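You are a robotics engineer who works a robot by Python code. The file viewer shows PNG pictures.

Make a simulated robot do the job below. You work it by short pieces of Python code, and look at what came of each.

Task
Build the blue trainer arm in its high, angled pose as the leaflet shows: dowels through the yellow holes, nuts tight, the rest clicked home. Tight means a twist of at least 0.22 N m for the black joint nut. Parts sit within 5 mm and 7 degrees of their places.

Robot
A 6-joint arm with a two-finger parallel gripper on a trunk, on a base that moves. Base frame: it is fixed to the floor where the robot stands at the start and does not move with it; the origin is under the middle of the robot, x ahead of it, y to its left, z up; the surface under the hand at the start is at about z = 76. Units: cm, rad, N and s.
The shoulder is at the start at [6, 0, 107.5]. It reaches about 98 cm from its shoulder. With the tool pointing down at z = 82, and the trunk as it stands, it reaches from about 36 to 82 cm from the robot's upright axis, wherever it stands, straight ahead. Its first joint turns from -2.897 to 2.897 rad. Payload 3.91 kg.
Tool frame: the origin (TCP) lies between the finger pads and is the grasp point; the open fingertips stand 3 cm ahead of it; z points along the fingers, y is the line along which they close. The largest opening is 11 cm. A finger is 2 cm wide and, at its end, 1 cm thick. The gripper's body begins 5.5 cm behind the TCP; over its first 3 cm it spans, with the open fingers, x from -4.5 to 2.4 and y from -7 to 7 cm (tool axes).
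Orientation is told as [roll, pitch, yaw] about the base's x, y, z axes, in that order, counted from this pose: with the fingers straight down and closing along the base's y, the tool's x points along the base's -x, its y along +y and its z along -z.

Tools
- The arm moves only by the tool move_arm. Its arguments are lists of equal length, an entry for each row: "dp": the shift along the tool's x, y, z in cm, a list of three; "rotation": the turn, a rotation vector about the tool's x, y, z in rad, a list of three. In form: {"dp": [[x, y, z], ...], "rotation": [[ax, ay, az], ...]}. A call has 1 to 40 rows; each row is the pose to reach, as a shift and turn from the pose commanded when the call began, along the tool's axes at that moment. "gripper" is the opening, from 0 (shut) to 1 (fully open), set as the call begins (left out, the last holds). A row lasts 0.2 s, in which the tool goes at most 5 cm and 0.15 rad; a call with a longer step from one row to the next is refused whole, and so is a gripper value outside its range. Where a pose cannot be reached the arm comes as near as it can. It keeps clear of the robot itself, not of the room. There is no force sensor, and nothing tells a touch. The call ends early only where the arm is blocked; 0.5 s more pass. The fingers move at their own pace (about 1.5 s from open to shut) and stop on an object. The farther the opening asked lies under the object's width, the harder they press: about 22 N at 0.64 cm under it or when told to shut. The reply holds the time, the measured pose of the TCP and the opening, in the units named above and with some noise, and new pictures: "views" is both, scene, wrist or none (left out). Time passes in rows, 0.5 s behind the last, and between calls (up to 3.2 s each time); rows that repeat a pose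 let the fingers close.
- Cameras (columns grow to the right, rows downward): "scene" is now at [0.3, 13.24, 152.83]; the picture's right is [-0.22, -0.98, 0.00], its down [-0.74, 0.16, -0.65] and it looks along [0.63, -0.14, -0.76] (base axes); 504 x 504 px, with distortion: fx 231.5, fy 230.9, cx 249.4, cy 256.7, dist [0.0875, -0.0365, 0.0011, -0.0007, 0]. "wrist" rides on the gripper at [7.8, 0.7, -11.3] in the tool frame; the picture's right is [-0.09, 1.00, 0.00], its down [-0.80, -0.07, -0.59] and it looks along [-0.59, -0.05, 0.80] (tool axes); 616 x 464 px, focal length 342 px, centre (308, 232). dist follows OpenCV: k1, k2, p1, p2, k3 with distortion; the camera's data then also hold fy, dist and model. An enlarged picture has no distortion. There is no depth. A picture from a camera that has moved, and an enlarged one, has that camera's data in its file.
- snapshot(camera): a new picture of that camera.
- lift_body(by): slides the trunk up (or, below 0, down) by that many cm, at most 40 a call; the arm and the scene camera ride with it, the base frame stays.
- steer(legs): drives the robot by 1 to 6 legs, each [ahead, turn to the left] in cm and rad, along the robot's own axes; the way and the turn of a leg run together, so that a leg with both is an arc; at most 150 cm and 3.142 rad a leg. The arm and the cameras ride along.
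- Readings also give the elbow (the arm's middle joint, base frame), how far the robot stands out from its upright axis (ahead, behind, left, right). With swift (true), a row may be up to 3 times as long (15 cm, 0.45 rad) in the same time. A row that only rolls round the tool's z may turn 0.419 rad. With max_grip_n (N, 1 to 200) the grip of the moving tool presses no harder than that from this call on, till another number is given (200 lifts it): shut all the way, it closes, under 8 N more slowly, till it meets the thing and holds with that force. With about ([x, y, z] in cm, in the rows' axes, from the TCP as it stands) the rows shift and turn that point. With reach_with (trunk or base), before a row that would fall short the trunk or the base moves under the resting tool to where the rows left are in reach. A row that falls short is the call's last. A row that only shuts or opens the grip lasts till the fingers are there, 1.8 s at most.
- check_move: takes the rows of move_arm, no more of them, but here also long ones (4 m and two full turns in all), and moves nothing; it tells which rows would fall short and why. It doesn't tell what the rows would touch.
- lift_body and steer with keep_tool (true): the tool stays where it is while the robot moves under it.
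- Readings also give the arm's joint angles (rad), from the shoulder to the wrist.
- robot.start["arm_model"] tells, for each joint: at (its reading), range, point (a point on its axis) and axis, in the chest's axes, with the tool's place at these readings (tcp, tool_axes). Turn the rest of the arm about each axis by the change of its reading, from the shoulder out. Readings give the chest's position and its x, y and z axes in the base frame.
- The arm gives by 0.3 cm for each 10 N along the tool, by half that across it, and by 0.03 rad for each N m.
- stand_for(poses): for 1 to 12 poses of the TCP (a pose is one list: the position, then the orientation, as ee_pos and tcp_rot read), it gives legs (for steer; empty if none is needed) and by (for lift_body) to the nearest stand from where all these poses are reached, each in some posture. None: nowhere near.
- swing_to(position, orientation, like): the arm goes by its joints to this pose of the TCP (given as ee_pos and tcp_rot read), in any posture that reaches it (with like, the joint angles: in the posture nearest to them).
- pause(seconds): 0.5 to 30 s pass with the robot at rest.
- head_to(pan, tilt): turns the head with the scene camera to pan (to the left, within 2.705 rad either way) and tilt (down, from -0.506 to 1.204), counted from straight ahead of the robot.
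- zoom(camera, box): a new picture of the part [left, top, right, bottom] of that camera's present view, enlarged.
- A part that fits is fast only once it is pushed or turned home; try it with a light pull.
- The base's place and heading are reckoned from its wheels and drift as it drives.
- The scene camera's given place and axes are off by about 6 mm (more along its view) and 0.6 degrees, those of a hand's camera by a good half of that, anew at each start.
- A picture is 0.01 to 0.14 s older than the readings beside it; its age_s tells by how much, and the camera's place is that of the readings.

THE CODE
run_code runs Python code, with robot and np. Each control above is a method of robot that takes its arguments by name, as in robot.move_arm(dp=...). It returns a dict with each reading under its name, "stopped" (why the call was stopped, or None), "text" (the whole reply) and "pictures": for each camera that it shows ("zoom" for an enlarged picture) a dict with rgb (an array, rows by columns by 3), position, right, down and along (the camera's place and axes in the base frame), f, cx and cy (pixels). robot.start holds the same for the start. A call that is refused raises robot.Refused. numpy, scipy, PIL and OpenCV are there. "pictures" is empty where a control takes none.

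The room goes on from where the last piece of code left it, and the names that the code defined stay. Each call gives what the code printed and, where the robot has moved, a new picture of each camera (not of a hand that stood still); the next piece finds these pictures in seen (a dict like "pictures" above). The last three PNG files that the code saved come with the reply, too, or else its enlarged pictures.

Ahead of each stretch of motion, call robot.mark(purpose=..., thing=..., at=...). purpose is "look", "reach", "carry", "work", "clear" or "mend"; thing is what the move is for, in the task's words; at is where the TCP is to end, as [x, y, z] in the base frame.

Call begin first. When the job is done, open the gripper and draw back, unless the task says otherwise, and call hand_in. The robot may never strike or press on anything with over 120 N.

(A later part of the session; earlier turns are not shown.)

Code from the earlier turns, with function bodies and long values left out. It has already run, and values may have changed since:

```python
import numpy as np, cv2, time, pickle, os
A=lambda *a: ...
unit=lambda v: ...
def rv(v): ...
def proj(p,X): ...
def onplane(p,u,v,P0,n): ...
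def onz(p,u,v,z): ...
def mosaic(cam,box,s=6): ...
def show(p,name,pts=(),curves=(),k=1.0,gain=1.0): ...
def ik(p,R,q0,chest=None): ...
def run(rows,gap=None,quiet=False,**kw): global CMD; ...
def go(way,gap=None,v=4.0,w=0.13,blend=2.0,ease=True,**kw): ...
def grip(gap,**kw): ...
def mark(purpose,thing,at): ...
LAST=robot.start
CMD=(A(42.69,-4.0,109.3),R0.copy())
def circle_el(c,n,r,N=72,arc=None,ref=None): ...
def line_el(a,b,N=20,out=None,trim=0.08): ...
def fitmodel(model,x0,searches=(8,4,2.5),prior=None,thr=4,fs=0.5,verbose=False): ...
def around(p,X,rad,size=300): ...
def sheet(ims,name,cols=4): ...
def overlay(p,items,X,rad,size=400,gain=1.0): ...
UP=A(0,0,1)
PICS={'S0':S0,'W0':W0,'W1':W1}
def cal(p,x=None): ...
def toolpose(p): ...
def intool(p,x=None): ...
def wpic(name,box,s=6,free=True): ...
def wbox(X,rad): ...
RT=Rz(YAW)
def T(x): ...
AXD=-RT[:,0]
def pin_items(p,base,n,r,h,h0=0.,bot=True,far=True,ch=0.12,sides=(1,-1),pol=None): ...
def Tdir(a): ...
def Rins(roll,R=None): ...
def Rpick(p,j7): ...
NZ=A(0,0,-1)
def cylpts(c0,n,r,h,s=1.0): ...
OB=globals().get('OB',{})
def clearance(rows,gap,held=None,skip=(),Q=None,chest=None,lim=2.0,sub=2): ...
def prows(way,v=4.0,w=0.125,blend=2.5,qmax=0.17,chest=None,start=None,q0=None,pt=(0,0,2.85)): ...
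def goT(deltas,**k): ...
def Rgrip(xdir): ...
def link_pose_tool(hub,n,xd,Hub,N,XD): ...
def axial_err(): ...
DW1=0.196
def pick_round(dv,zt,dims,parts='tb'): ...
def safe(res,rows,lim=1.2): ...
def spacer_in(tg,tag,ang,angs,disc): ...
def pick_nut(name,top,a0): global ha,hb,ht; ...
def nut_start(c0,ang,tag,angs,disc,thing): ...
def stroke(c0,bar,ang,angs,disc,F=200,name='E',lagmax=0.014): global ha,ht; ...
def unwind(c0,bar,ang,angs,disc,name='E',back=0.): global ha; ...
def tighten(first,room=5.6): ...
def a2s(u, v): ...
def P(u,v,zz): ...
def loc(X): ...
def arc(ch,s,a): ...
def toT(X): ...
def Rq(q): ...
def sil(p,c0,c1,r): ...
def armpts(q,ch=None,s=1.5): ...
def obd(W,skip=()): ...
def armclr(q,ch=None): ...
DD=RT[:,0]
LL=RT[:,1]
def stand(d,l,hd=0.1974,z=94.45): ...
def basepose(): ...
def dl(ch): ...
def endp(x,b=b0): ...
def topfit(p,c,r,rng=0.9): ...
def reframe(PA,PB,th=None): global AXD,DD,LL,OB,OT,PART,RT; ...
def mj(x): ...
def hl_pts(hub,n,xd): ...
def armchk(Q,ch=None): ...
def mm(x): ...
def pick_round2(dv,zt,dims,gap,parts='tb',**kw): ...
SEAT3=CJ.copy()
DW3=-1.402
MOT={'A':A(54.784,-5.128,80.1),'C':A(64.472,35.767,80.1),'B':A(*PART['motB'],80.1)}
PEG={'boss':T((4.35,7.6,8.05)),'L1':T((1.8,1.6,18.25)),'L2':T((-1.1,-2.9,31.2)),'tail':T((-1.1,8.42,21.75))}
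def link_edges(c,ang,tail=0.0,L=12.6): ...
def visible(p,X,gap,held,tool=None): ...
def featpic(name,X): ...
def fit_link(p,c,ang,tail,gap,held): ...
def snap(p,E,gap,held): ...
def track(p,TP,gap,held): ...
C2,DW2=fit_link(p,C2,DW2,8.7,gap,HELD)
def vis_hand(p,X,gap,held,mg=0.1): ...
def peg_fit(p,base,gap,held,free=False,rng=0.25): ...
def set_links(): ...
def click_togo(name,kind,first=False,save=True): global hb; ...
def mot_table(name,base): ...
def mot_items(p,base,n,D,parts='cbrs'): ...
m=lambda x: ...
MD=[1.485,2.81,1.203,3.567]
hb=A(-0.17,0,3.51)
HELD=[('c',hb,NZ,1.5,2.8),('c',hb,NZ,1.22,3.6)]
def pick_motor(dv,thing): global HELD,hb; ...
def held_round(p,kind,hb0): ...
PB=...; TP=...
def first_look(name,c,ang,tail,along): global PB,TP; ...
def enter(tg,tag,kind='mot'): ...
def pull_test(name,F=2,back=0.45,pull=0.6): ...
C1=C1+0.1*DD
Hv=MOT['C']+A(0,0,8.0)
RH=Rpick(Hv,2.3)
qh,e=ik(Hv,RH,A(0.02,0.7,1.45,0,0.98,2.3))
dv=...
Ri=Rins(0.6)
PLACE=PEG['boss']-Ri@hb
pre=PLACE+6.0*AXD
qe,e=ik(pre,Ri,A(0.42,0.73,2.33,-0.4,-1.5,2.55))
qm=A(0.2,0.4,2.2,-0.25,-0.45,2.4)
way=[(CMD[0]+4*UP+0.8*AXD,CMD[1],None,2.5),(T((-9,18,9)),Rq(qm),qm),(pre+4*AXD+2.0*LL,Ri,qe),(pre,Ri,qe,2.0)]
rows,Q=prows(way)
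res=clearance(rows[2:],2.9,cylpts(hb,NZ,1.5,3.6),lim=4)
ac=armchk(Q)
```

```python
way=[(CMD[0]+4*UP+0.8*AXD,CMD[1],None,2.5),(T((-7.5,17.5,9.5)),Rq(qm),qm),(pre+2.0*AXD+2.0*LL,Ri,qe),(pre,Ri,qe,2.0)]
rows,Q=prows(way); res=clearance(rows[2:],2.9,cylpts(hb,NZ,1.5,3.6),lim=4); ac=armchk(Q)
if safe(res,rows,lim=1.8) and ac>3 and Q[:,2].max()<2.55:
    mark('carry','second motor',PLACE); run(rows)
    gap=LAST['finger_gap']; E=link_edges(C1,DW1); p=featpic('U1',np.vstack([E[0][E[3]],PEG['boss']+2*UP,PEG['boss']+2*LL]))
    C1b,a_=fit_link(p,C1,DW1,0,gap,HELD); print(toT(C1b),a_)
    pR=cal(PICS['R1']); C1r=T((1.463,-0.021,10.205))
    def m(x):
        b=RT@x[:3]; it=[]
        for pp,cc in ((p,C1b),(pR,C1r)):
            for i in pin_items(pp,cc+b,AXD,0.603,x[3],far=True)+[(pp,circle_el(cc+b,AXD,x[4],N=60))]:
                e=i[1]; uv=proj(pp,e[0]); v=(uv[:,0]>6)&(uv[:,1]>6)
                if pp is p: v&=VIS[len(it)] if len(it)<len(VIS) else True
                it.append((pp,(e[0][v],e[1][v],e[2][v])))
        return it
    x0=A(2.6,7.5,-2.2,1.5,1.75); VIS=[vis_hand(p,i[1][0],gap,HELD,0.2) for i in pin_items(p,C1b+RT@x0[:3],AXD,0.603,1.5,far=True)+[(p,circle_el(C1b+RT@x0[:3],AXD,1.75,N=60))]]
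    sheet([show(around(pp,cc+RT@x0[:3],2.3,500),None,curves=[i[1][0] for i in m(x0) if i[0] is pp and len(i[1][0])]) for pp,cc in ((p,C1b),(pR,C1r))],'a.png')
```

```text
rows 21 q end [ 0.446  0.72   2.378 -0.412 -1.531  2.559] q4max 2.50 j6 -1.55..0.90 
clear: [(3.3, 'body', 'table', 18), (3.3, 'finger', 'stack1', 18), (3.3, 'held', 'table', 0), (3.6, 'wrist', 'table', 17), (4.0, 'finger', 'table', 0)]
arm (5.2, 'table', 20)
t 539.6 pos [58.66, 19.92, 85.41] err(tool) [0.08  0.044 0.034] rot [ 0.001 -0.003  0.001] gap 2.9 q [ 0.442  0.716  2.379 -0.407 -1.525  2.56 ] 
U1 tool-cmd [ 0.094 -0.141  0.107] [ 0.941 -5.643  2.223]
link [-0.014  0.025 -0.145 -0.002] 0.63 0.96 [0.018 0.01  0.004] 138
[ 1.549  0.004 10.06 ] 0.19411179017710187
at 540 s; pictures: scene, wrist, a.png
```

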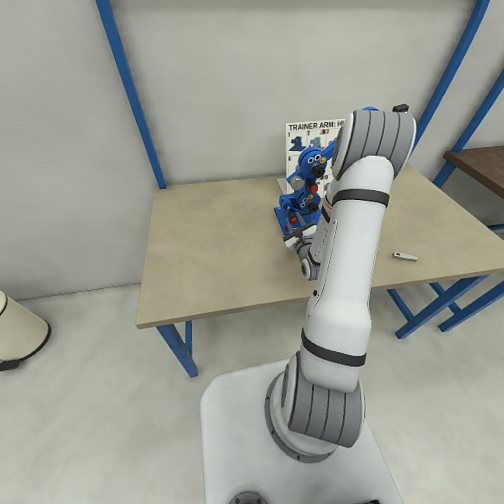

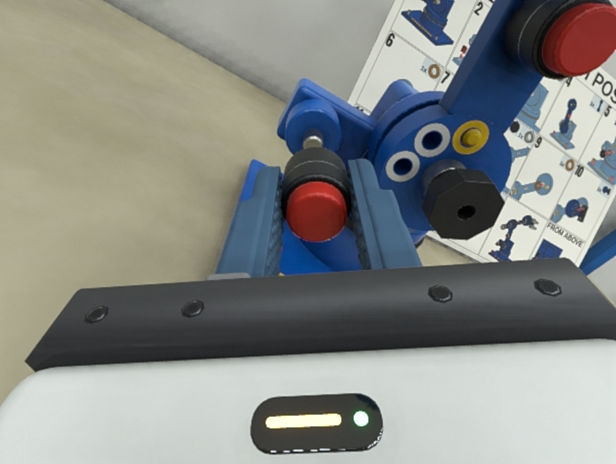

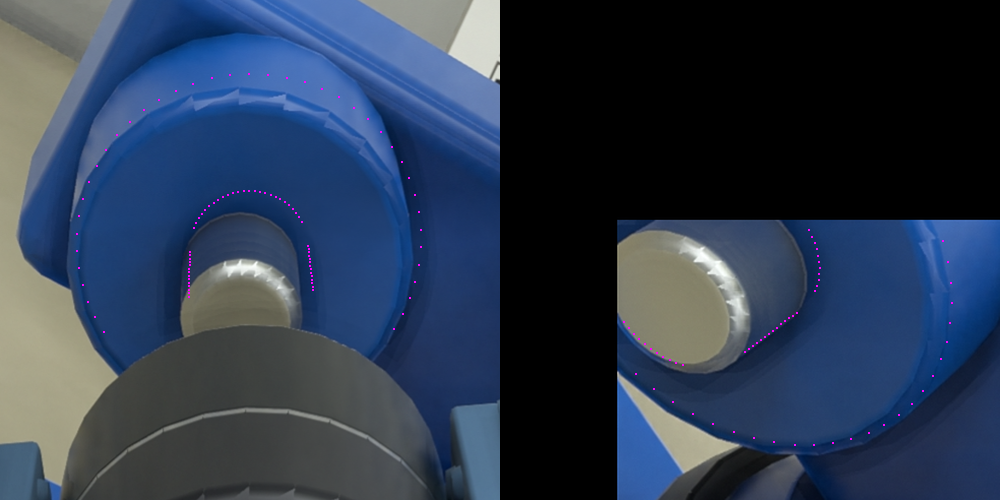

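```python
def els(x): return [(pp,i[1]) for pp,cc in ((p,C1b),(pR,C1r)) for i in pin_items(pp,cc+RT@x[:3],AXD,0.603,x[3],far=True)]
x=A(2.55,7.42,-2.4,1.5)
for srs in ((20,10),(6,3)):
    V=[]
    for pp,e in els(x):
        uv=proj(pp,e[0]); v=(uv[:,0]>12)&(uv[:,1]>12)
        if pp is p: v&=vis_hand(p,e[0],gap,HELD,0.1)
        V.append(v)
    m=lambda x:[(pp,(e[0][v],e[1][v],e[2][v])) for (pp,e),v in zip(els(x),V) if v.any()]
    x,inf=fitmodel(m,x,srs); print(x,inf['rms'],inf['inl'],inf['sd'])
sheet([show(around(pp,cc+RT@x[:3]+0.7*AXD,1.6,500),None,curves=[i[1][0] for i in m(x) if i[0] is pp]) for pp,cc in ((p,C1b),(pR,C1r))],'a.png')
PB,it=peg_fit(p,C1b+RT@x[:3],gap,HELD,rng=0.1); print(toT(PB))
TP=snap(p,link_edges(C1b,a_),gap,HELD); tg=click_togo('U1','mot',first=True,save=False)
```

```text
[ 2.859  7.431 -2.514  1.918] 0.43 0.84 [0.012 0.002 0.005 0.016]
[ 2.869  7.43  -2.516  1.967] 0.31 0.92 [0.011 0.002 0.004 0.015]
peg [-0.002 -0.002  0.604  1.5  ] 0.22 1.0 [0.002 0.002]
[4.417 7.431 7.543]
held [-0.015  0.003  3.581] 0.69 0.76 [0.014 0.004 0.022]
to go [ 6.116 -0.237 -0.449] axis [ 1.    -0.002 -0.005]
at 540 s; pictures: a.png
```

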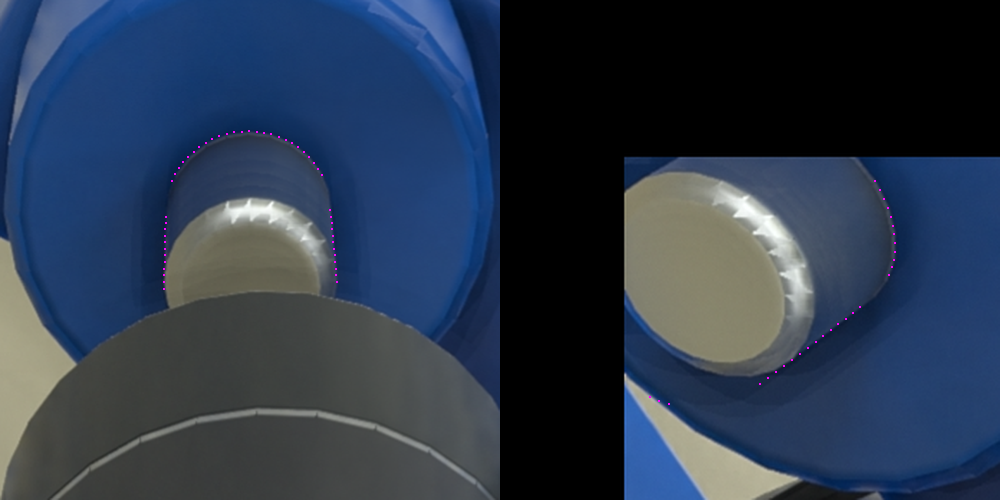

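```python
v=unit(p['position']-PB); PB=PB+v*0.05/(v@AXD); tg=click_togo('U1','mot',first=True,save=False)
tg=enter(tg,'U')
```

```text
held [-0.014  0.003  3.581] 0.67 0.78 [0.005 0.004 0.009]
to go [ 6.066 -0.227 -0.432] axis [ 1.    -0.002 -0.005]
U2 tool-cmd [ 0.248 -0.11   0.17 ] [ 2.665 -2.789  0.447]
track [-0.007  0.103  0.238] 0.35 1.0 [0.006 0.004 0.001] 120
held [-0.015  0.003  3.581] 0.7 0.85 [0.005 0.004 0.01 ]
to go [1.83  0.031 0.089] axis [ 1.     0.001 -0.004]
 short by -0.25 / -0.19
U3 tool-cmd [ 0.233 -0.193  0.245] [ 2.395 -4.714  1.659]
track [0.115 0.19  0.159] 0.32 1.0 [0.005 0.004 0.001] 120
held [-0.015  0.002  3.581] 0.72 0.81 [0.005 0.005 0.01 ]
to go [ 0.946  0.031 -0.014] axis [ 1.    -0.001 -0.005]
at 542 s; pictures: scene, wrist, z1.png
```

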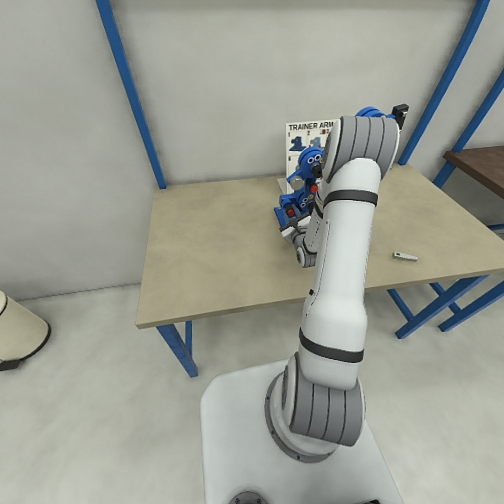

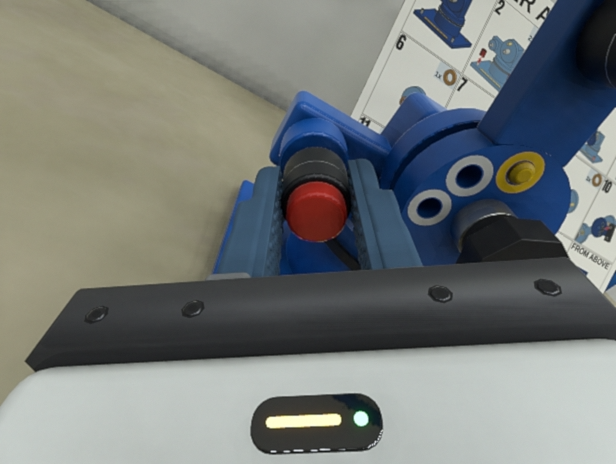

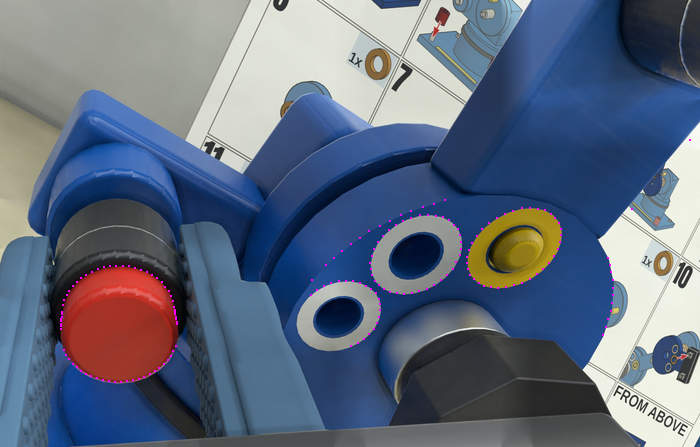

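```python
def press(tg,thing,name,over=0.6,kind='mot'):
    mark('work',thing,CMD[0]-tg[0]*AXD); D=tg[0]+over
    goT([(f*D,0,0) for f in (0.17,0.42,0.68,0.88,1.0)],quiet=True); axial_err()
    return click_togo(name,kind)
tg=press(tg,'second motor','U4',over=0.7)
if abs(tg[0])<0.2: g=pull_test('U5')
```

```text
short by 0.48 / 0.57
U4 tool-cmd [ 0.239 -0.159 -0.48 ] [ 3.487  1.019 -0.427]
track [0.066 0.157 0.229] 0.51 0.99 [0.009 0.007 0.002] 109
held [-0.005 -0.001  3.571] 0.69 0.81 [0.014 0.004 0.022]
to go [-0.012 -0.001  0.011] axis [ 1.     0.003 -0.001]
 short by -0.09 / -0.11
gap 2.96
U5 tool-cmd [ 0.026 -0.283  0.095] [ 0.113 -3.374  1.336]
track [-0.114  0.174  0.066] 0.58 1.0 [0.009 0.007 0.002] 119
seat in tool [0.108 0.011 3.852] part in tool [0.092 0.005 3.85 ] was [-0.005 -0.001  3.571] gap to seat 0.00
at 545 s; pictures: scene, wrist, z1.png
```

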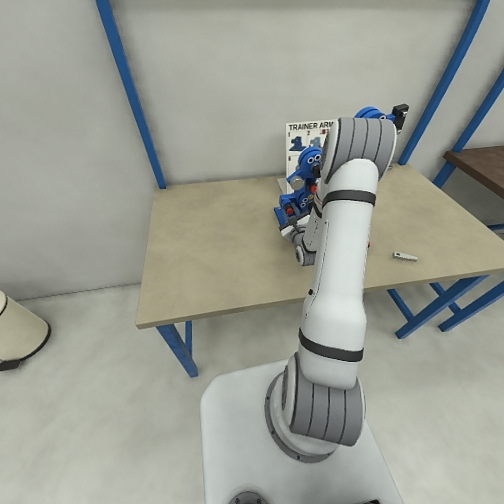

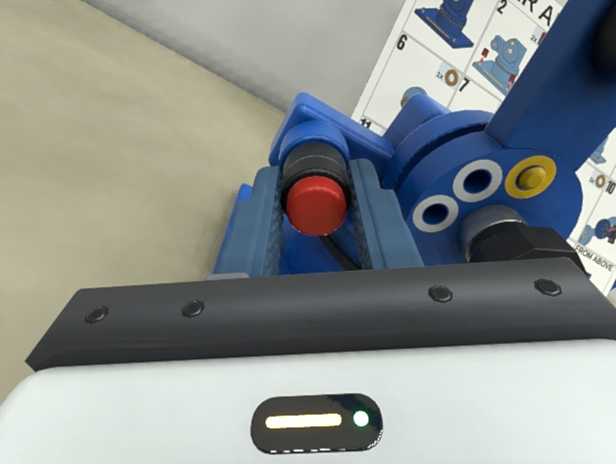

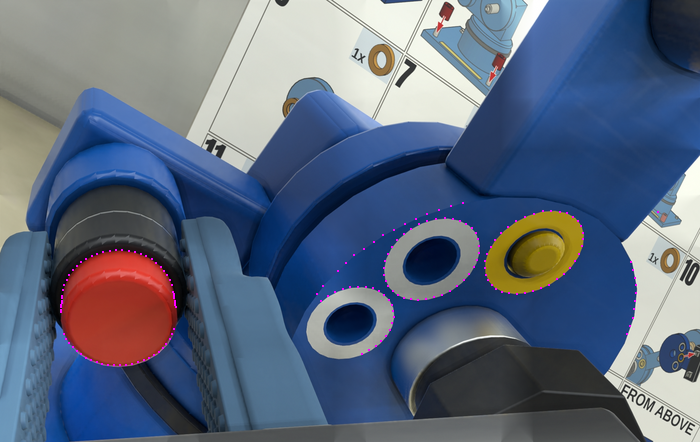

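```python
OB['onboss']=[('c',PB,AXD,1.5,3.6)]; PEG['boss']=PB.copy()
Hv=MOT['A']+A(0,0,8.0); RH=Rpick(Hv,2.4); qh,e=ik(Hv,RH,A(0.75,0.62,1.6,0,0.9,2.4)); print(qh,e,RH[:,0])
qm=A(0.62,0.45,2.2,-0.25,-0.55,2.5)
way=[(CMD[0]+8.0*AXD,CMD[1],None,2.5),(T((-12,-3,9.5)),Rq(qm),qm),(Hv+2.5*UP+1.5*LL,RH,qh),(Hv,RH,qh,2.0)]
rows,Q=prows(way); res=clearance(rows[3:],4.6,lim=4); ac=armchk(Q)
print(np.array([toT(p+2.85*R[:,2]) for p,R in rows]).round(1).tolist())
if safe(res,rows,lim=1.5) and ac>3 and Q[:,2].max()<2.55:
    mark('clear','second motor',CMD[0]+8*AXD); grip(4.3,max_grip_n=200,quiet=True)
    mark('reach','third motor',Hv); run(rows,gap=4.7)
    dv=mot_table('W93',MOT['A']); print(dv)
```

```text
[0.75  0.631 1.613 0.    0.897 2.4  ] 9.955895686843103e-11 [0.974 0.226 0.   ]
rows 23 q end [0.75  0.631 1.613 0.    0.897 2.4  ] q4max 2.48 j6 -1.53..0.90 
clear: [(1.8, 'finger', 'motA', 19), (2.6, 'finger', 'stack1', 0), (2.6, 'wrist', 'stack3', 16), (3.1, 'body', 'table', 0), (3.3, 'wrist', 'hand', 17), (3.5, 'wrist', 'table', 0), (3.8, 'finger', 'reds', 0), (4.0, 'finger', 'onboss', 0)]
arm (4.0, 'stack3', 19)
[[2.6, 7.3, 7.7], [1.2, 7.3, 7.7], [-1.0, 7.3, 7.7], [-3.2, 7.1, 7.7], [-4.8, 6.3, 7.7], [-5.9, 4.8, 7.8], [-6.8, 2.9, 7.8], [-7.6, 0.9, 7.9], [-8.5, -1.1, 7.9], [-9.3, -3.0, 8.0], [-10.0, -4.6, 7.9], [-10.5, -5.8, 7.8], [-10.9, -7.0, 7.6], [-11.3, -8.1, 7.4], [-11.7, -9.2, 7.3], [-12.1, -10.4, 7.1], [-12.6, -11.5, 6.9], [-13.0, -12.6, 6.8], [-13.4, -13.8, 6.6], [-13.7, -14.9, 6.0], [-13.9, -15.8, 5.1], [-13.9, -16.4, 4.3], [-13.9, -16.6, 3.9]]
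t 550.8 pos [55.22, -5.35, 84.05] err(tool) [ 0.124 -0.077  0.   ] rot [-0.002  0.002  0.003] gap 4.64 q [0.749 0.628 1.614 0.    0.899 2.405] 
W93 tool-cmd [ 0.099 -0.279 -0.152] [ 0.035 -2.816  3.445]
W93 [55.01  -5.191 76.05 ] 0.66 0.82
[-0.14  -0.032 -8.152]
at 551 s; pictures: scene, wrist, z1.png
```

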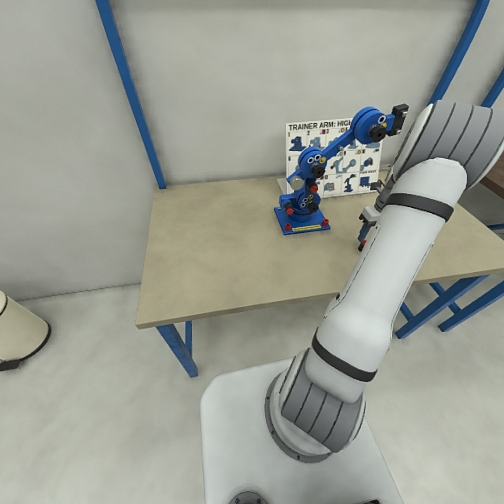

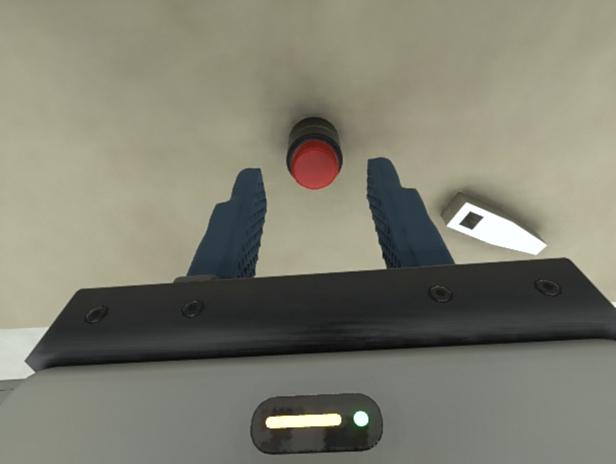

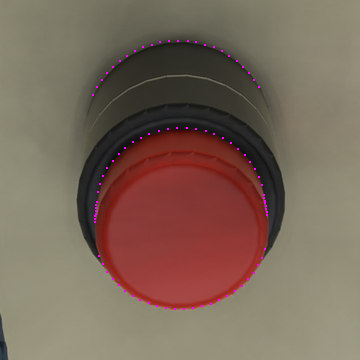

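```python
pJ=cal(wpic('JW1',[432,180,560,264],free=False)); show(pJ,'a.png',k=1.3)
pick_motor(dv,'third motor'); OB.pop('motA',None)
PEG['L2']=C2+8.05*Tdir(DW2); print(toT(PEG['L2']))
Ri=Rins(1.0); PLACE=PEG['L2']-Ri@hb; pre=PLACE+6.0*AXD
qe,e=ik(pre,Ri,A(0.74,0.15,2.27,-0.85,-1.05,2.65)); print(qe,e)
qm=A(0.85,0.25,2.15,-0.35,-0.25,2.5)
way=[(CMD[0]+3.5*UP+0.8*AXD,CMD[1],None,2.5),(T((-15,-10,16)),Rq(qm),qm),(pre+3.0*AXD-2.0*UP,Ri,qe),(pre,Ri,qe,2.0)]
rows,Q=prows(way); res=clearance(rows[2:],2.9,cylpts(hb,NZ,1.5,3.6),lim=4); ac=armchk(Q)
print(np.array([toT(p+2.85*R[:,2]) for p,R in rows]).round(1).tolist()); print(safe(res,rows))
```

```text
JW1 tool-cmd [ 0.099 -0.279 -0.152] [ 0.035 -2.816  3.445]
t 553.0 pos [54.98, -5.47, 79.5] err(tool) [ 0.007 -0.013 -0.002] rot [-0.003  0.002  0.003] gap 2.89 q [ 0.752  0.695  1.642 -0.002  0.803  2.402] 
H tool-cmd [ 0.12  -0.127  0.126] [-1.759 -1.7    4.918]
held [0.017 0.    3.465] zb 3.3859775480003975 0.86 0.76
[-1.226 -2.881 31.109]
[ 0.776  0.126  2.3   -0.882 -1.067  2.673] 5.863851417914267e-14
rows 22 q end [ 0.776  0.126  2.3   -0.882 -1.067  2.673] q4max 2.46 j6 -1.10..0.82 
clear: [(3.4, 'held', 'table', 0), (3.6, 'finger', 'stack3', 19)]
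arm (7.2, 'stack3', 3)
[[-14.2, -16.6, -0.1], [-14.4, -16.6, 1.2], [-14.6, -16.3, 2.9], [-14.6, -15.9, 4.5], [-14.4, -15.3, 5.9], [-14.2, -14.7, 7.3], [-14.0, -14.1, 8.7], [-13.8, -13.4, 10.1], [-13.6, -12.8, 11.5], [-13.4, -12.2, 13.0], [-13.2, -11.4, 14.6], [-12.9, -10.4, 16.4], [-12.6, -9.3, 18.3], [-12.3, -8.1, 20.2], [-12.0, -7.0, 22.1], [-11.7, -5.9, 24.0], [-11.4, -4.8, 25.8], [-11.0, -3.8, 27.6], [-10.2, -3.2, 29.0], [-9.1, -2.9, 30.2], [-8.2, -2.9, 30.8], [-7.8, -2.9, 31.1]]
True
at 553 s; pictures: scene, wrist, a.png, z1.png
```

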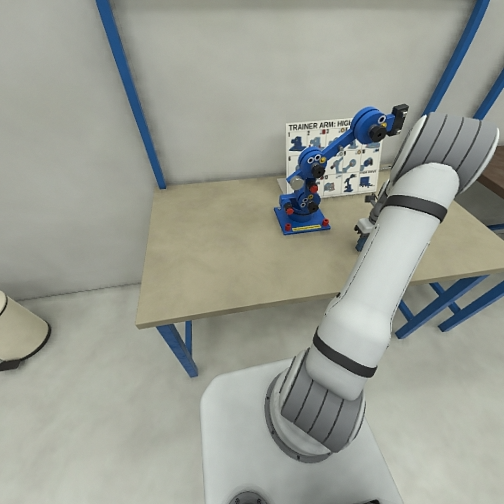

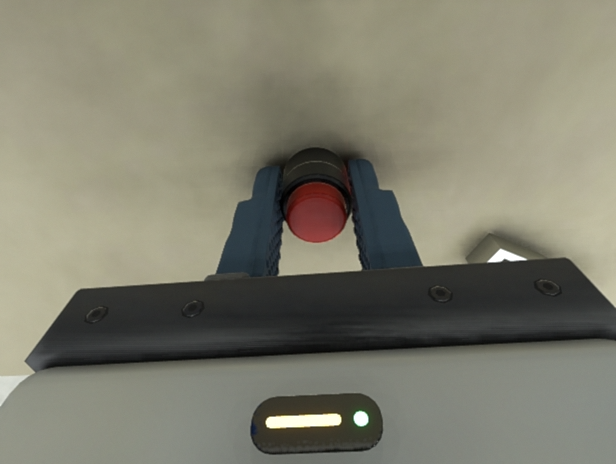

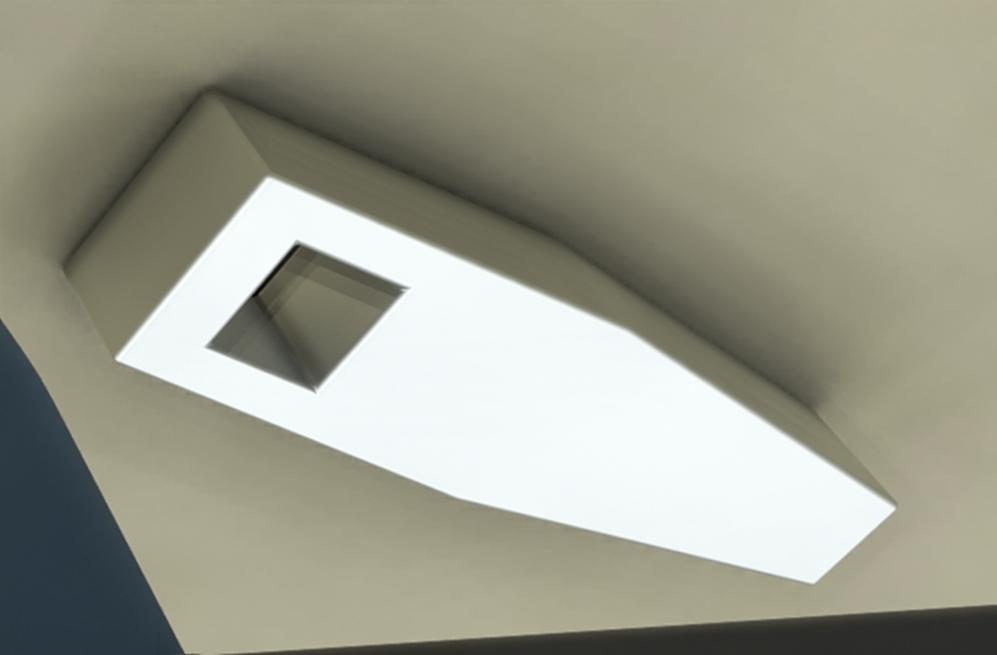

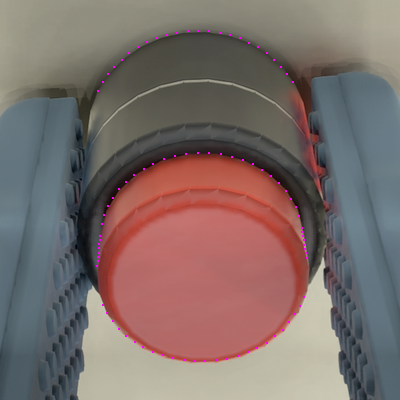

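```python
hb=A(-0.01,0,3.55)
mark('carry','third motor',PLACE); run(rows)
C2,tg=first_look('V1',C2,DW2,8.7,8.05)
```

```text
t 557.8 pos [55.48, 8.78, 108.37] err(tool) [ 0.108 -0.101 -0.011] rot [-0.004 -0.003  0.004] gap 2.89 q [ 0.771  0.12   2.307 -0.873 -1.065  2.669] 
V1 tool-cmd [ 0.173 -0.238  0.045] [-3.408 -3.877  1.797]
link [ 0.083 -0.103 -0.124 -0.001] 0.59 0.98 [0.016 0.003 0.005] 161
[-1.143  3.147 25.769] -0.8669041210745441
peg [0.047 0.006 0.601 1.5  ] 0.32 1.0 [0.003 0.002]
[-1.143 -2.943 30.985] 8.017915056412201 0.035449760474634745
held [0.057 0.006 3.407] 0.62 0.84 [0.012 0.003 0.018]
to go [ 6.097 -0.349 -0.047] axis [ 1.    -0.005  0.001]
at 558 s; pictures: scene, wrist, a.png
```

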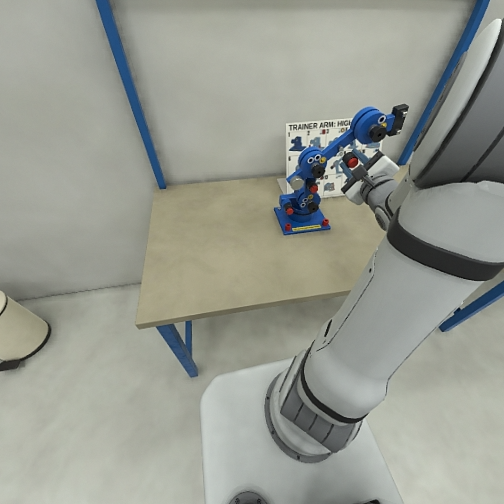

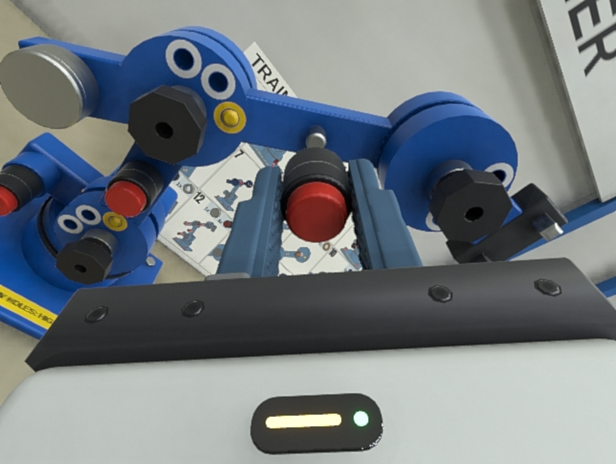

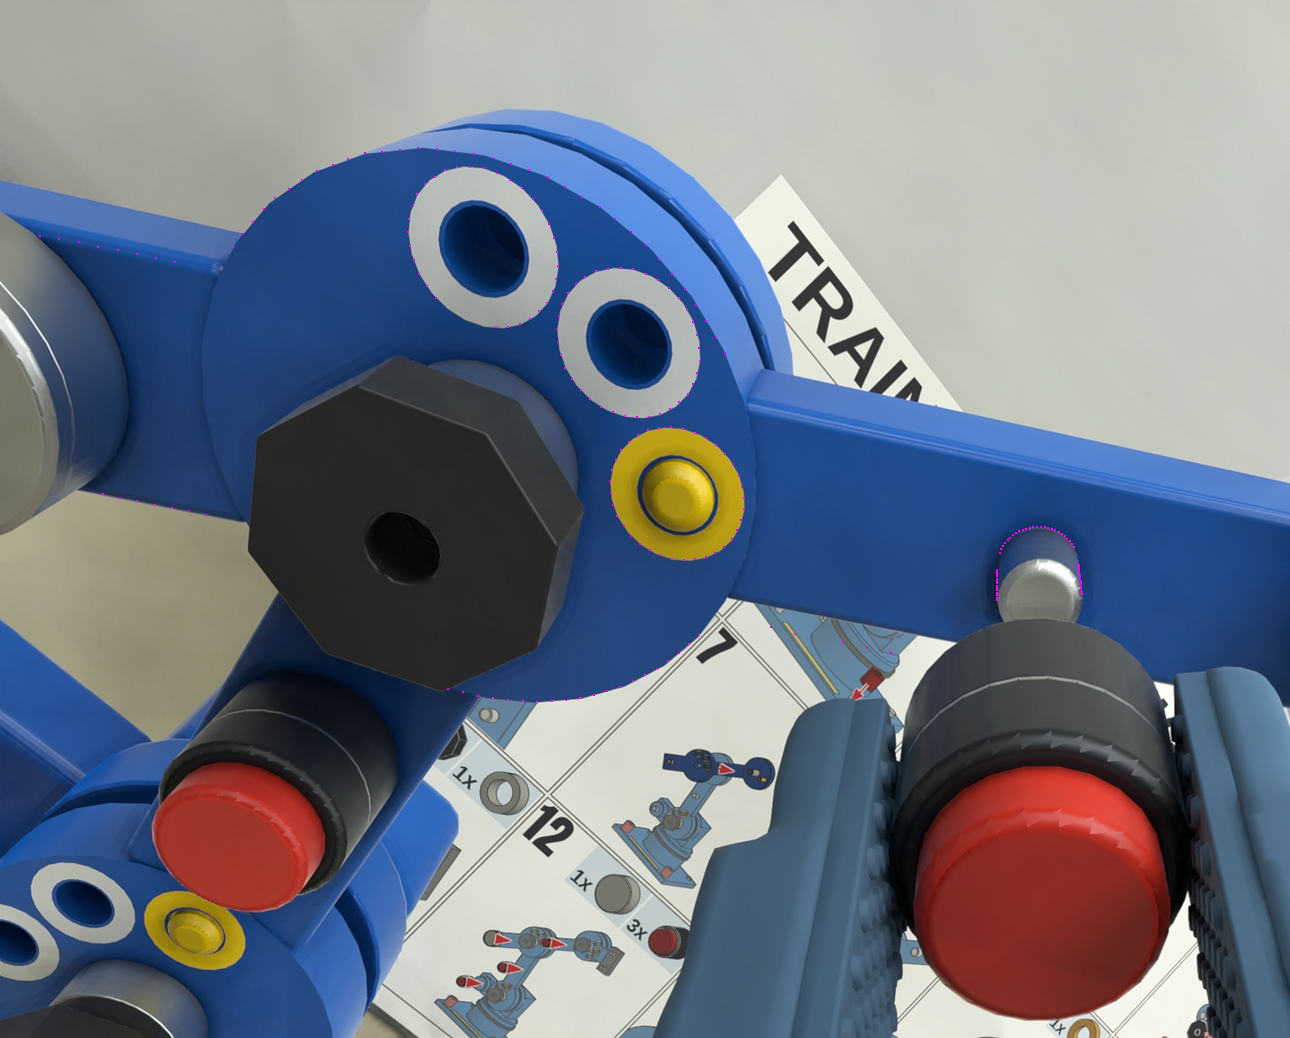

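```python
tg=enter(tg,'V')
if abs(tg[0]-0.95)<0.2 and np.hypot(tg[1],tg[2])<0.1:
    tg=press(tg,'third motor','V4',over=0.65)
    if abs(tg[0])<0.2: g=pull_test('V5')
```

```text
V2 tool-cmd [ 0.211 -0.101  0.1  ] [-2.373 -6.008  3.246]
track [-0.011  0.092 -0.023] 0.45 0.96 [0.006 0.001 0.003] 170
held [0.056 0.006 3.409] 0.71 0.86 [0.005 0.003 0.01 ]
to go [ 1.831  0.138 -0.151] axis [ 1.    -0.006 -0.001]
 short by -0.06 / -0.03
V3 tool-cmd [ 0.237 -0.062  0.062] [-7.035 -2.853  2.872]
track [-0.096  0.091  0.091] 0.35 0.95 [0.004 0.001 0.002] 167
held [0.055 0.007 3.413] 0.73 0.87 [0.006 0.004 0.011]
to go [ 0.849 -0.     0.047] axis [ 1.    -0.006  0.004]
 short by 0.56 / 0.43
V4 tool-cmd [ 0.306 -0.027 -0.559] [-2.079 -1.14   2.193]
track [-0.126  0.149  0.104] 0.33 0.96 [0.003 0.001 0.002] 163
held [0.053 0.011 3.411] 0.75 0.85 [0.013 0.004 0.021]
to go [-0.055  0.008  0.002] axis [ 1.    -0.002  0.001]
 short by -0.38 / -0.34
gap 3.0
V5 tool-cmd [ 0.069 -0.033  0.378] [-2.039 -0.13  -1.208]
track [0.017 0.088 0.046] 0.35 0.99 [0.004 0.001 0.002] 163
seat in tool [ 0.212 -0.002  3.611] part in tool [0.254 0.009 3.341] was [0.053 0.011 3.411] gap to seat 0.27
at 563 s; pictures: scene, wrist, z1.png
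```

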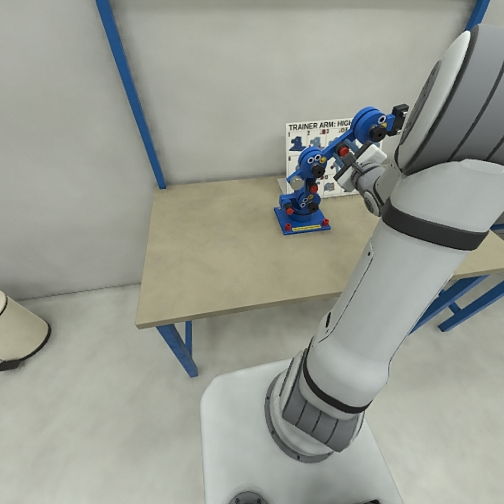

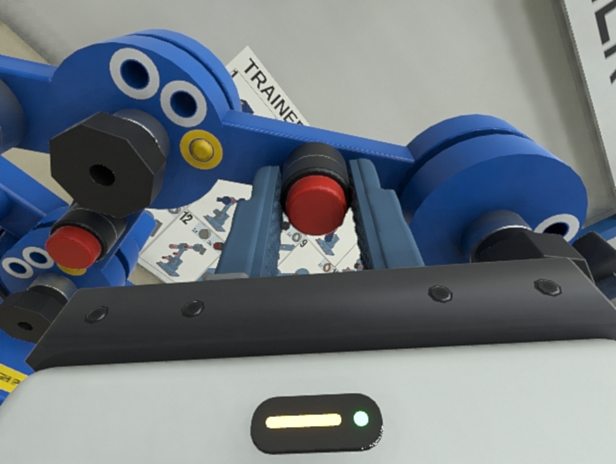

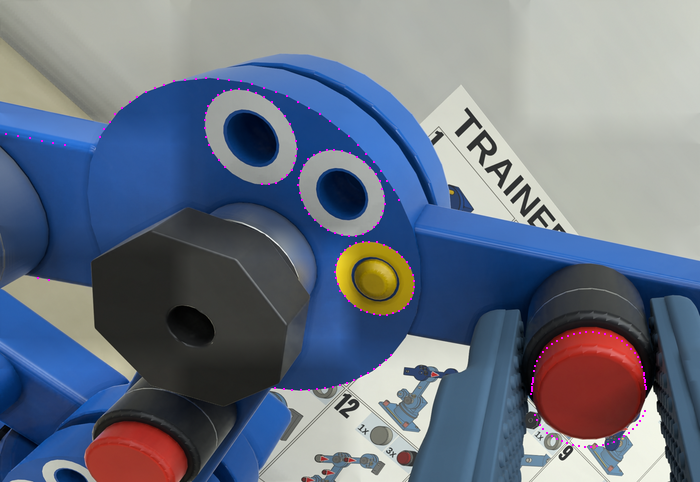

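```python
def seat_gap(name,base=None):
    p=cal(PICS[name]); o,it=track(p,TP,LAST['finger_gap'],HELD); b=PB+o; best=None
    for g0 in (-0.1,0.15,0.4):
        m=lambda x:mot_items(p,b+x[0]*AXD,AXD,MD,parts='crs'); x,inf=fitmodel(m,[g0],(10,5,3)); sc_=inf['inl']*np.mean(np.concatenate([e[1] for e in inf['E']]))
        if best is None or sc_>best[0]: best=(sc_,x,inf,m(x))
    print(name,'gap',best[1],best[2]['rms'],best[2]['inl']); return overlay(p,best[3],b+2*AXD,2.3,400)
sheet([seat_gap('V4'),seat_gap('V5')],'a.png')
```

```text
track [-0.126  0.149  0.104] 0.33 0.96 [0.003 0.001 0.002] 163
V4 gap [-0.052] 0.71 0.83
track [0.017 0.088 0.046] 0.35 0.99 [0.004 0.001 0.002] 163
V5 gap [-0.061] 0.79 0.78
at 563 s; pictures: a.png
```

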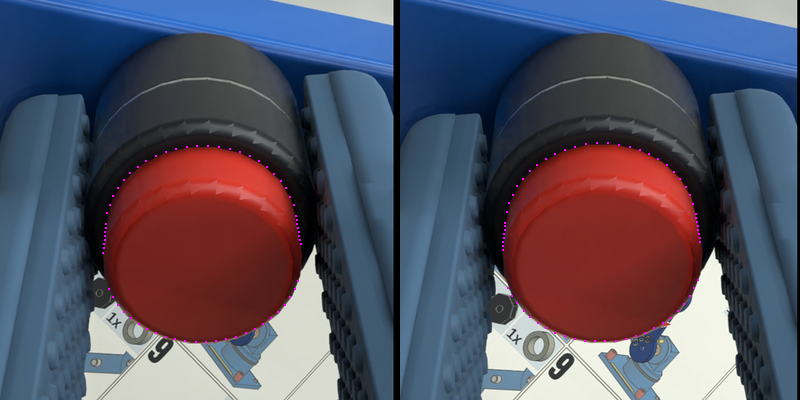

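```python
OB['onL2']=[('c',PB,AXD,1.5,3.6)]; PEG['L2']=PB.copy()
pJ=cal(PICS['JW1']); k_=1.3
for zt in (77.15,77.25,77.35):
    print(zt,[ (onz(pJ,a[0]/k_,a[1]/k_,zt)-onz(pJ,b[0]/k_,b[1]/k_,76.05))[:2].round(2).tolist() for a,b in [((269,177),(210,87)),((116,359),(65,270)),((630,330),(552,237))]])
zt=77.25
Hc=np.array([onz(pJ,u/k_,v/k_,zt) for u,v in [(298,241),(409,289),(316,392),(207,347)]]); Oc=np.array([onz(pJ,u/k_,v/k_,zt) for u,v in [(269,177),(630,330),(897,508),(814,583),(457,497),(116,359)]])
J1=Hc.mean(0); xj=unit(Oc[2:4].mean(0)-J1); yj=np.cross(UP,xj); print(J1,np.arctan2(xj[1],xj[0]))
print(np.c_[(Hc-J1)@xj,(Hc-J1)@yj]); print(np.c_[(Oc-J1)@xj,(Oc-J1)@yj])
pp=cal(PICS['PGw']); xd=Tdir(DW3); yd=np.cross(AXD,xd)
def hl(u,v,h): X=onplane(pp,u,v,SEAT3+h*AXD,AXD)-SEAT3; return A(X@xd,X@yd).round(2).tolist()
print('base',[hl(u,v,0) for u,v in [(249,261),(389,215),(260,392)]],[hl(u,v,0) for u,v in [(297,793),(416,760),(306,893)]])
for h in (0.95,1.05,1.15): print(h,[hl(u,v,h) for u,v in [(299,293),(449,247),(455,392),(311,437)]],[hl(u,v,h) for u,v in [(343,851),(470,817),(473,921),(352,954)]])
for h in (1.2,1.3): print(h,[hl(u,v,h) for u,v in [(329,314),(436,280),(440,383),(336,415)]])
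print('block',[hl(u,v,0) for u,v in [(107,212),(519,80),(531,893),(203,974)]])
```

```text
77.15 [[-0.18, -0.16], [-0.15, -0.15], [-0.18, -0.25]]
77.25 [[-0.12, -0.1], [-0.08, -0.09], [-0.12, -0.17]]
77.35 [[-0.07, -0.04], [-0.02, -0.03], [-0.06, -0.08]]
[ 51.612 -16.005  77.25 ] -1.8491421554307967
[[-0.578  0.58 ]
 [ 0.573  0.573]
 [ 0.576 -0.579]
 [-0.572 -0.574]]
[[-1.195  0.974]
 [ 2.543  0.992]
 [ 6.081  0.472]
 [ 6.079 -0.472]
 [ 2.465 -0.99 ]
 [-1.191 -0.983]]
base [[6.33, 2.72], [7.33, 2.73], [6.33, 1.75]] [[6.38, -1.72], [7.38, -1.71], [6.39, -2.73]]
0.95 [[6.39, 2.68], [7.41, 2.68], [7.42, 1.66], [6.4, 1.65]] [[6.45, -1.83], [7.46, -1.83], [7.47, -2.83], [6.47, -2.85]]
1.05 [[6.36, 2.71], [7.37, 2.71], [7.39, 1.7], [6.37, 1.69]] [[6.42, -1.77], [7.43, -1.77], [7.43, -2.76], [6.44, -2.78]]
1.15 [[6.33, 2.74], [7.33, 2.74], [7.35, 1.74], [6.34, 1.72]] [[6.39, -1.71], [7.39, -1.71], [7.4, -2.7], [6.41, -2.72]]
1.2 [[6.5, 2.55], [7.22, 2.56], [7.23, 1.85], [6.51, 1.85]]
1.3 [[6.47, 2.59], [7.19, 2.59], [7.2, 1.89], [6.48, 1.88]]
block [[5.36, 3.36], [8.25, 3.36], [8.32, -3.32], [5.44, -3.29]]
at 563 s; pictures: none, as the robot has not moved
```

```python
JW=dict(t=1.37,h=0.57,rear=-1.18,w=0.975,mid=2.48,tip=6.02,wt=0.47)
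def jaw_els(c,n,xd,D=None,hole=True,outline='rsmt'):
    D=D or JW; xd=unit(xd-n*(xd@n)); yd=np.cross(n,xd); P=lambda x,y:c+x*xd+y*yd; E=[]; h=D['h']
    if hole:
        for a,b,o in [((-h,-h),(-h,h),-xd),((h,-h),(h,h),xd),((-h,h),(h,h),yd),((-h,-h),(h,-h),-yd)]: E.append(line_el(P(*a),P(*b),N=10,out=o,trim=0.15))
    if 'r' in outline: E.append(line_el(P(D['rear'],-D['w']),P(D['rear'],D['w']),N=12,out=-xd,trim=0.12))
    if 't' in outline: E.append(line_el(P(D['tip'],-D['wt']),P(D['tip'],D['wt']),N=6,out=xd,trim=0.2))
    for s in (1,-1):
        if 's' in outline: E.append(line_el(P(D['rear'],s*D['w']),P(D['mid'],s*D['w']),N=16,out=s*yd,trim=0.06))
        if 'm' in outline: E.append(line_el(P(D['mid'],s*D['w']),P(D['tip'],s*D['wt']),N=16,out=s*yd,trim=0.06))
    return [np.vstack([e[k] for e in E]) for k in range(3)]
def jaw_table(p,c0,a0,vis=None,searches=(14,6,3),rng=0.3):
    def m(x):
        E=jaw_els(c0+A(x[0],x[1],0),UP,A(np.cos(a0+x[2]),np.sin(a0+x[2]),0)); v=slice(None) if vis is None else vis
        return [(p,(E[0][v],E[1][v],E[2][v]))]
    best=None
    for dx in (-rng,0,rng):
        for dy in (-rng,0,rng):
            x,inf=fitmodel(m,[dx,dy,0],searches); sc_=inf['inl']*np.mean(inf['E'][0][1])
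            if best is None or sc_>best[0]: best=(sc_,x,inf)
    _,x,inf=best; c=c0+A(x[0],x[1],0); print('jaw',c,a0+x[2],inf['rms'],inf['inl']); return c,a0+x[2],m(x)
ZJ=76.05+JW['t']
J1,aj,it=jaw_table(pJ,A(51.58,-16.0,ZJ),-1.849); xj=A(np.cos(aj),np.sin(aj),0)
Sj=cal(mosaic('scene',[365,215,449,299],s=6)); show(Sj,'a.png',curves=[it[0][1][0]])
DW3=-1.39; xd=Tdir(DW3); yd=np.cross(AXD,xd); print('yd up?',yd[2])
SEAT3=T((-3.87,-9.15,36.2))
PLO=SEAT3+6.86*xd-2.225*yd; PHI=SEAT3+6.86*xd+2.225*yd; print(toT(PLO),toT(PHI))
RG=Rgrip(-xj); G=J1+0.3*xj; G[2]=79.2; qg,e=ik(G+4.8*UP,RG,A(0.9,0.75,1.45,0,0.93,1.5)); print(qg,e)
Pp,Rp=link_pose_tool(RG.T@(J1-G),NZ,RG.T@xj,PLO+JW['t']*AXD,AXD,xd); qe,e=ik(Pp+5.3*AXD,Rp,A(1.0,0.2,2.0,-1.2,-1.1,2.2)); print(qe,e)
```

```text
jaw [ 51.713 -15.875  77.42 ] -1.8479503446321255 0.52 0.94
yd up? 0.9837008148112767
[ -3.87  -16.298  35.245] [ -3.87  -15.498  39.622]
[0.932 0.699 1.486 0.    0.957 1.152] 6.635780091230284e-11
[ 1.027  0.254  1.977 -1.191 -1.125  2.213] 2.1537943781120807e-14
at 563 s; pictures: a.png
```

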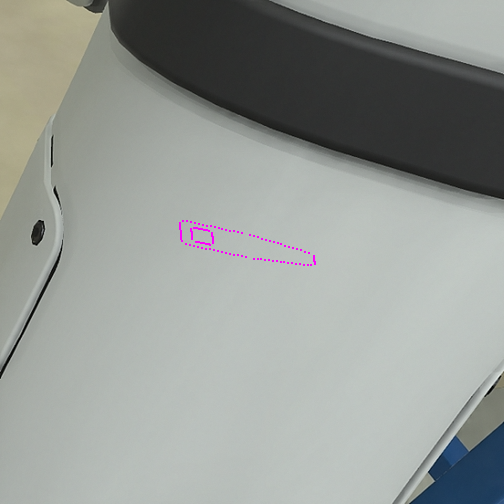

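```python
Rl=np.array([xd,yd,AXD]).T
OB['hand']=[('c',SEAT3-2*AXD,AXD,3.8,1.95),('b',SEAT3+Rl@A(4.5,0,-1.02),Rl,A(1.2,1.75,0.98)),('b',SEAT3+Rl@A(6.85,0,-1.02),Rl,A(1.45,3.35,0.98))]
OB['peglo']=[('b',PLO+0.65*AXD,Rl,A(0.5,0.5,0.65))]; OB['peghi']=[('b',PHI+0.65*AXD,Rl,A(0.5,0.5,0.65))]
OB['stack3']=[('c',SEAT3,AXD,1.35,2.2),('c',SEAT3+2.15*AXD,AXD,1.9,1.4)]; OB.pop('axle3',None)
Rj=np.array([xj,np.cross(UP,xj),UP]).T; OB['jaw1']=[('b',J1+2.42*xj-0.68*UP,Rj,A(3.6,0.98,0.68))]
Hv=G+4.2*UP; qh,e=ik(Hv,RG,qg); qm=A(0.9,0.15,2.15,-0.4,-0.2,1.95)
way=[(CMD[0]+7.0*AXD,CMD[1],None,2.5),(T((-17,-13,19)),Rq(qm),qm),(Hv+3*UP+1.5*LL,RG,qh),(Hv,RG,qh,2.0)]
rows,Q=prows(way); res=clearance(rows[3:],4.4,lim=4); ac=armchk(Q)
print(np.array([toT(p+2.85*R[:,2]) for p,R in rows]).round(1).tolist())
if safe(res,rows,lim=1.5) and ac>3 and Q[:,2].max()<2.55:
    mark('clear','third motor',CMD[0]+7*AXD); grip(4.3,max_grip_n=200,quiet=True)
    mark('reach','first jaw',Hv); run(rows)
    p=cal(wpic('X0',wbox(np.array([J1-1.2*xj,J1+6*xj]),1.5),free=False))
    E=jaw_els(J1,UP,xj); vis=visible(p,E[0],4.3,[])
    J1,aj,it=jaw_table(p,J1,aj,vis); show(p,'a.png',curves=[it[0][1][0]])
```

```text
rows 24 q end [0.932 0.707 1.49  0.    0.945 1.152] q4max 2.43 j6 -1.05..0.96 
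clear: [(3.1, 'finger', 'stack3', 0), (3.4, 'finger', 'jaw1', 20), (3.8, 'finger', 'onL2', 0)]
arm (11.8, 'peglo', 19)
[[-2.9, -3.1, 30.9], [-4.3, -3.1, 30.9], [-6.6, -3.1, 30.9], [-8.5, -3.5, 30.5], [-9.8, -4.3, 29.6], [-10.5, -5.5, 28.2], [-11.1, -6.7, 26.7], [-11.8, -8.1, 25.2], [-12.6, -9.5, 23.6], [-13.3, -10.9, 21.9], [-14.1, -12.5, 20.1], [-14.9, -14.0, 18.4], [-15.5, -15.4, 16.8], [-16.1, -16.7, 15.4], [-16.6, -17.9, 14.0], [-17.1, -19.1, 12.7], [-17.5, -20.2, 11.4], [-18.0, -21.4, 10.1], [-18.5, -22.5, 8.9], [-19.0, -23.7, 7.6], [-19.3, -24.8, 6.2], [-19.5, -25.7, 4.7], [-19.5, -26.2, 3.7], [-19.5, -26.4, 3.3]]
t 569.1 pos [51.85, -16.22, 83.31] err(tool) [0.006 0.226 0.09 ] rot [-0.002  0.001 -0.002] gap 4.3 q [0.93  0.712 1.484 0.003 0.946 1.15 ] 
X0 tool-cmd [0.201 0.056 0.138] [-0.336 -0.342 -0.406]
jaw [ 51.731 -15.87   77.42 ] -1.8485172317376508 0.42 0.87
at 569 s; pictures: scene, wrist, a.png
```

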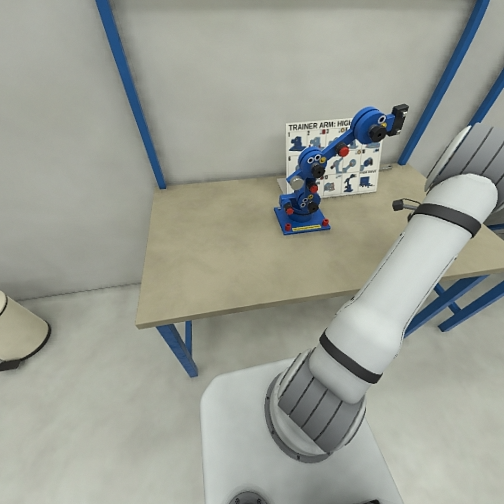

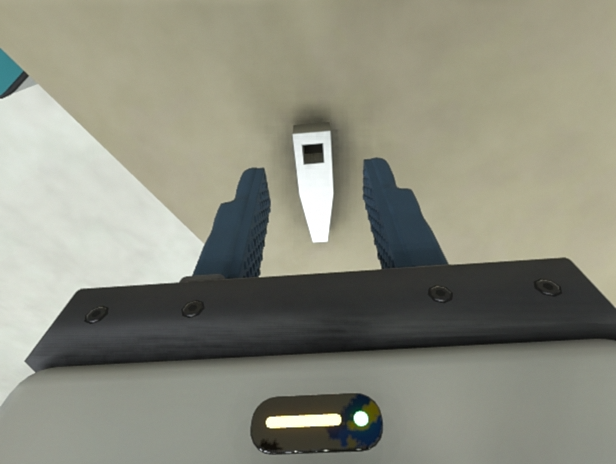

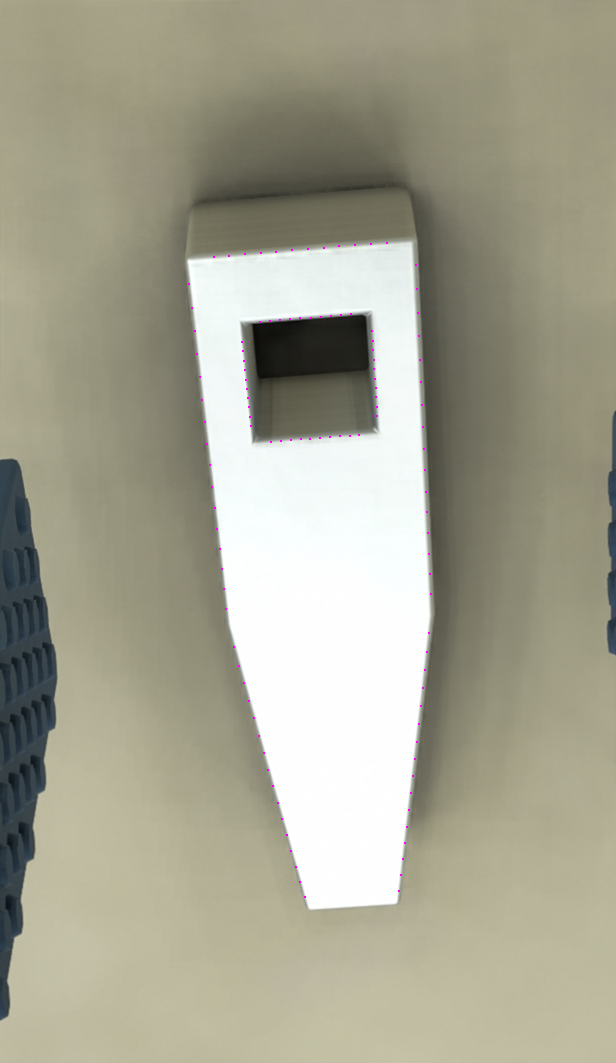

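```python
xj=A(np.cos(aj),np.sin(aj),0); tp,tR=toolpose(p); RG=Rgrip(-xj)
tgt=CMD[0]+(J1+0.4*xj+1.92*UP-tp); mark('reach','first jaw',tgt)
go([(tgt+1.2*UP,RG,2.0),(tgt,RG,1.2)],quiet=True); grip(0.0,max_grip_n=200)
def held_jaw(p,c0,n0,x0,gap,searches=(20,10,5,2.5),tilt=0.05):
    pt=intool(p); tp,tR=toolpose(p); E=jaw_els(c0,n0,x0); vis=vis_hand(p,tp+E[0]@tR.T,gap,[],mg=0.12)
    uv=proj(pt,E[0]); H_,W_=p['rgb'].shape[:2]; vis&=(uv[:,0]>10)&(uv[:,0]<W_-10)&(uv[:,1]>10)&(uv[:,1]<H_-10)
    C=A(pt['position']); tt=(-5.4-C[2])/(E[0][:,2]-C[2]); vis&=(C[0]+tt*(E[0][:,0]-C[0]))>2.75
    def m(x): Rr=rv(x[3:]); E=jaw_els(c0+x[:3],Rr@n0,Rr@x0); return [(pt,(E[0][vis],E[1][vis],E[2][vis]))]
    x,inf=fitmodel(m,np.zeros(6),searches,prior=lambda x:np.r_[x[3:]/tilt]); Rr=rv(x[3:])
    print('held jaw',c0+x[:3],'n',Rr@n0,'x',Rr@x0,inf['rms'],inf['inl'],inf['sd'],vis.sum()); return c0+x[:3],Rr@n0,Rr@x0,m(x)
p=cal(wpic('X1',[265,120,370,275],free=False))
jc,jn,jx,it=held_jaw(p,A(0.4,0,1.92),NZ,A(-1,0,0),LAST['finger_gap']); show(it[0][0],'a.png',curves=[it[0][1][0]],k=0.8); print('by table',LAST['ee_pos'][2]-ZJ,toolpose(p)[0][2]-ZJ)
```

```text
t 571.4 pos [51.54, -16.4, 79.5] err(tool) [ 0.039  0.017 -0.022] rot [-0.002  0.001 -0.003] gap 1.93 q [0.935 0.764 1.501 0.003 0.874 1.147] 
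X1 tool-cmd [ 0.318  0.073 -0.036] [-0.517 -0.459 -0.786]
held jaw [0.392 0.004 1.98 ] n [-0.004  0.001 -1.   ] x [-1.    -0.     0.004] 0.54 0.89 [0.024 0.002 0.044 0.012 0.009 0.002] 67
by table 2.0799999999999983 2.0932028891272836
at 571 s; pictures: scene, wrist, a.png
```

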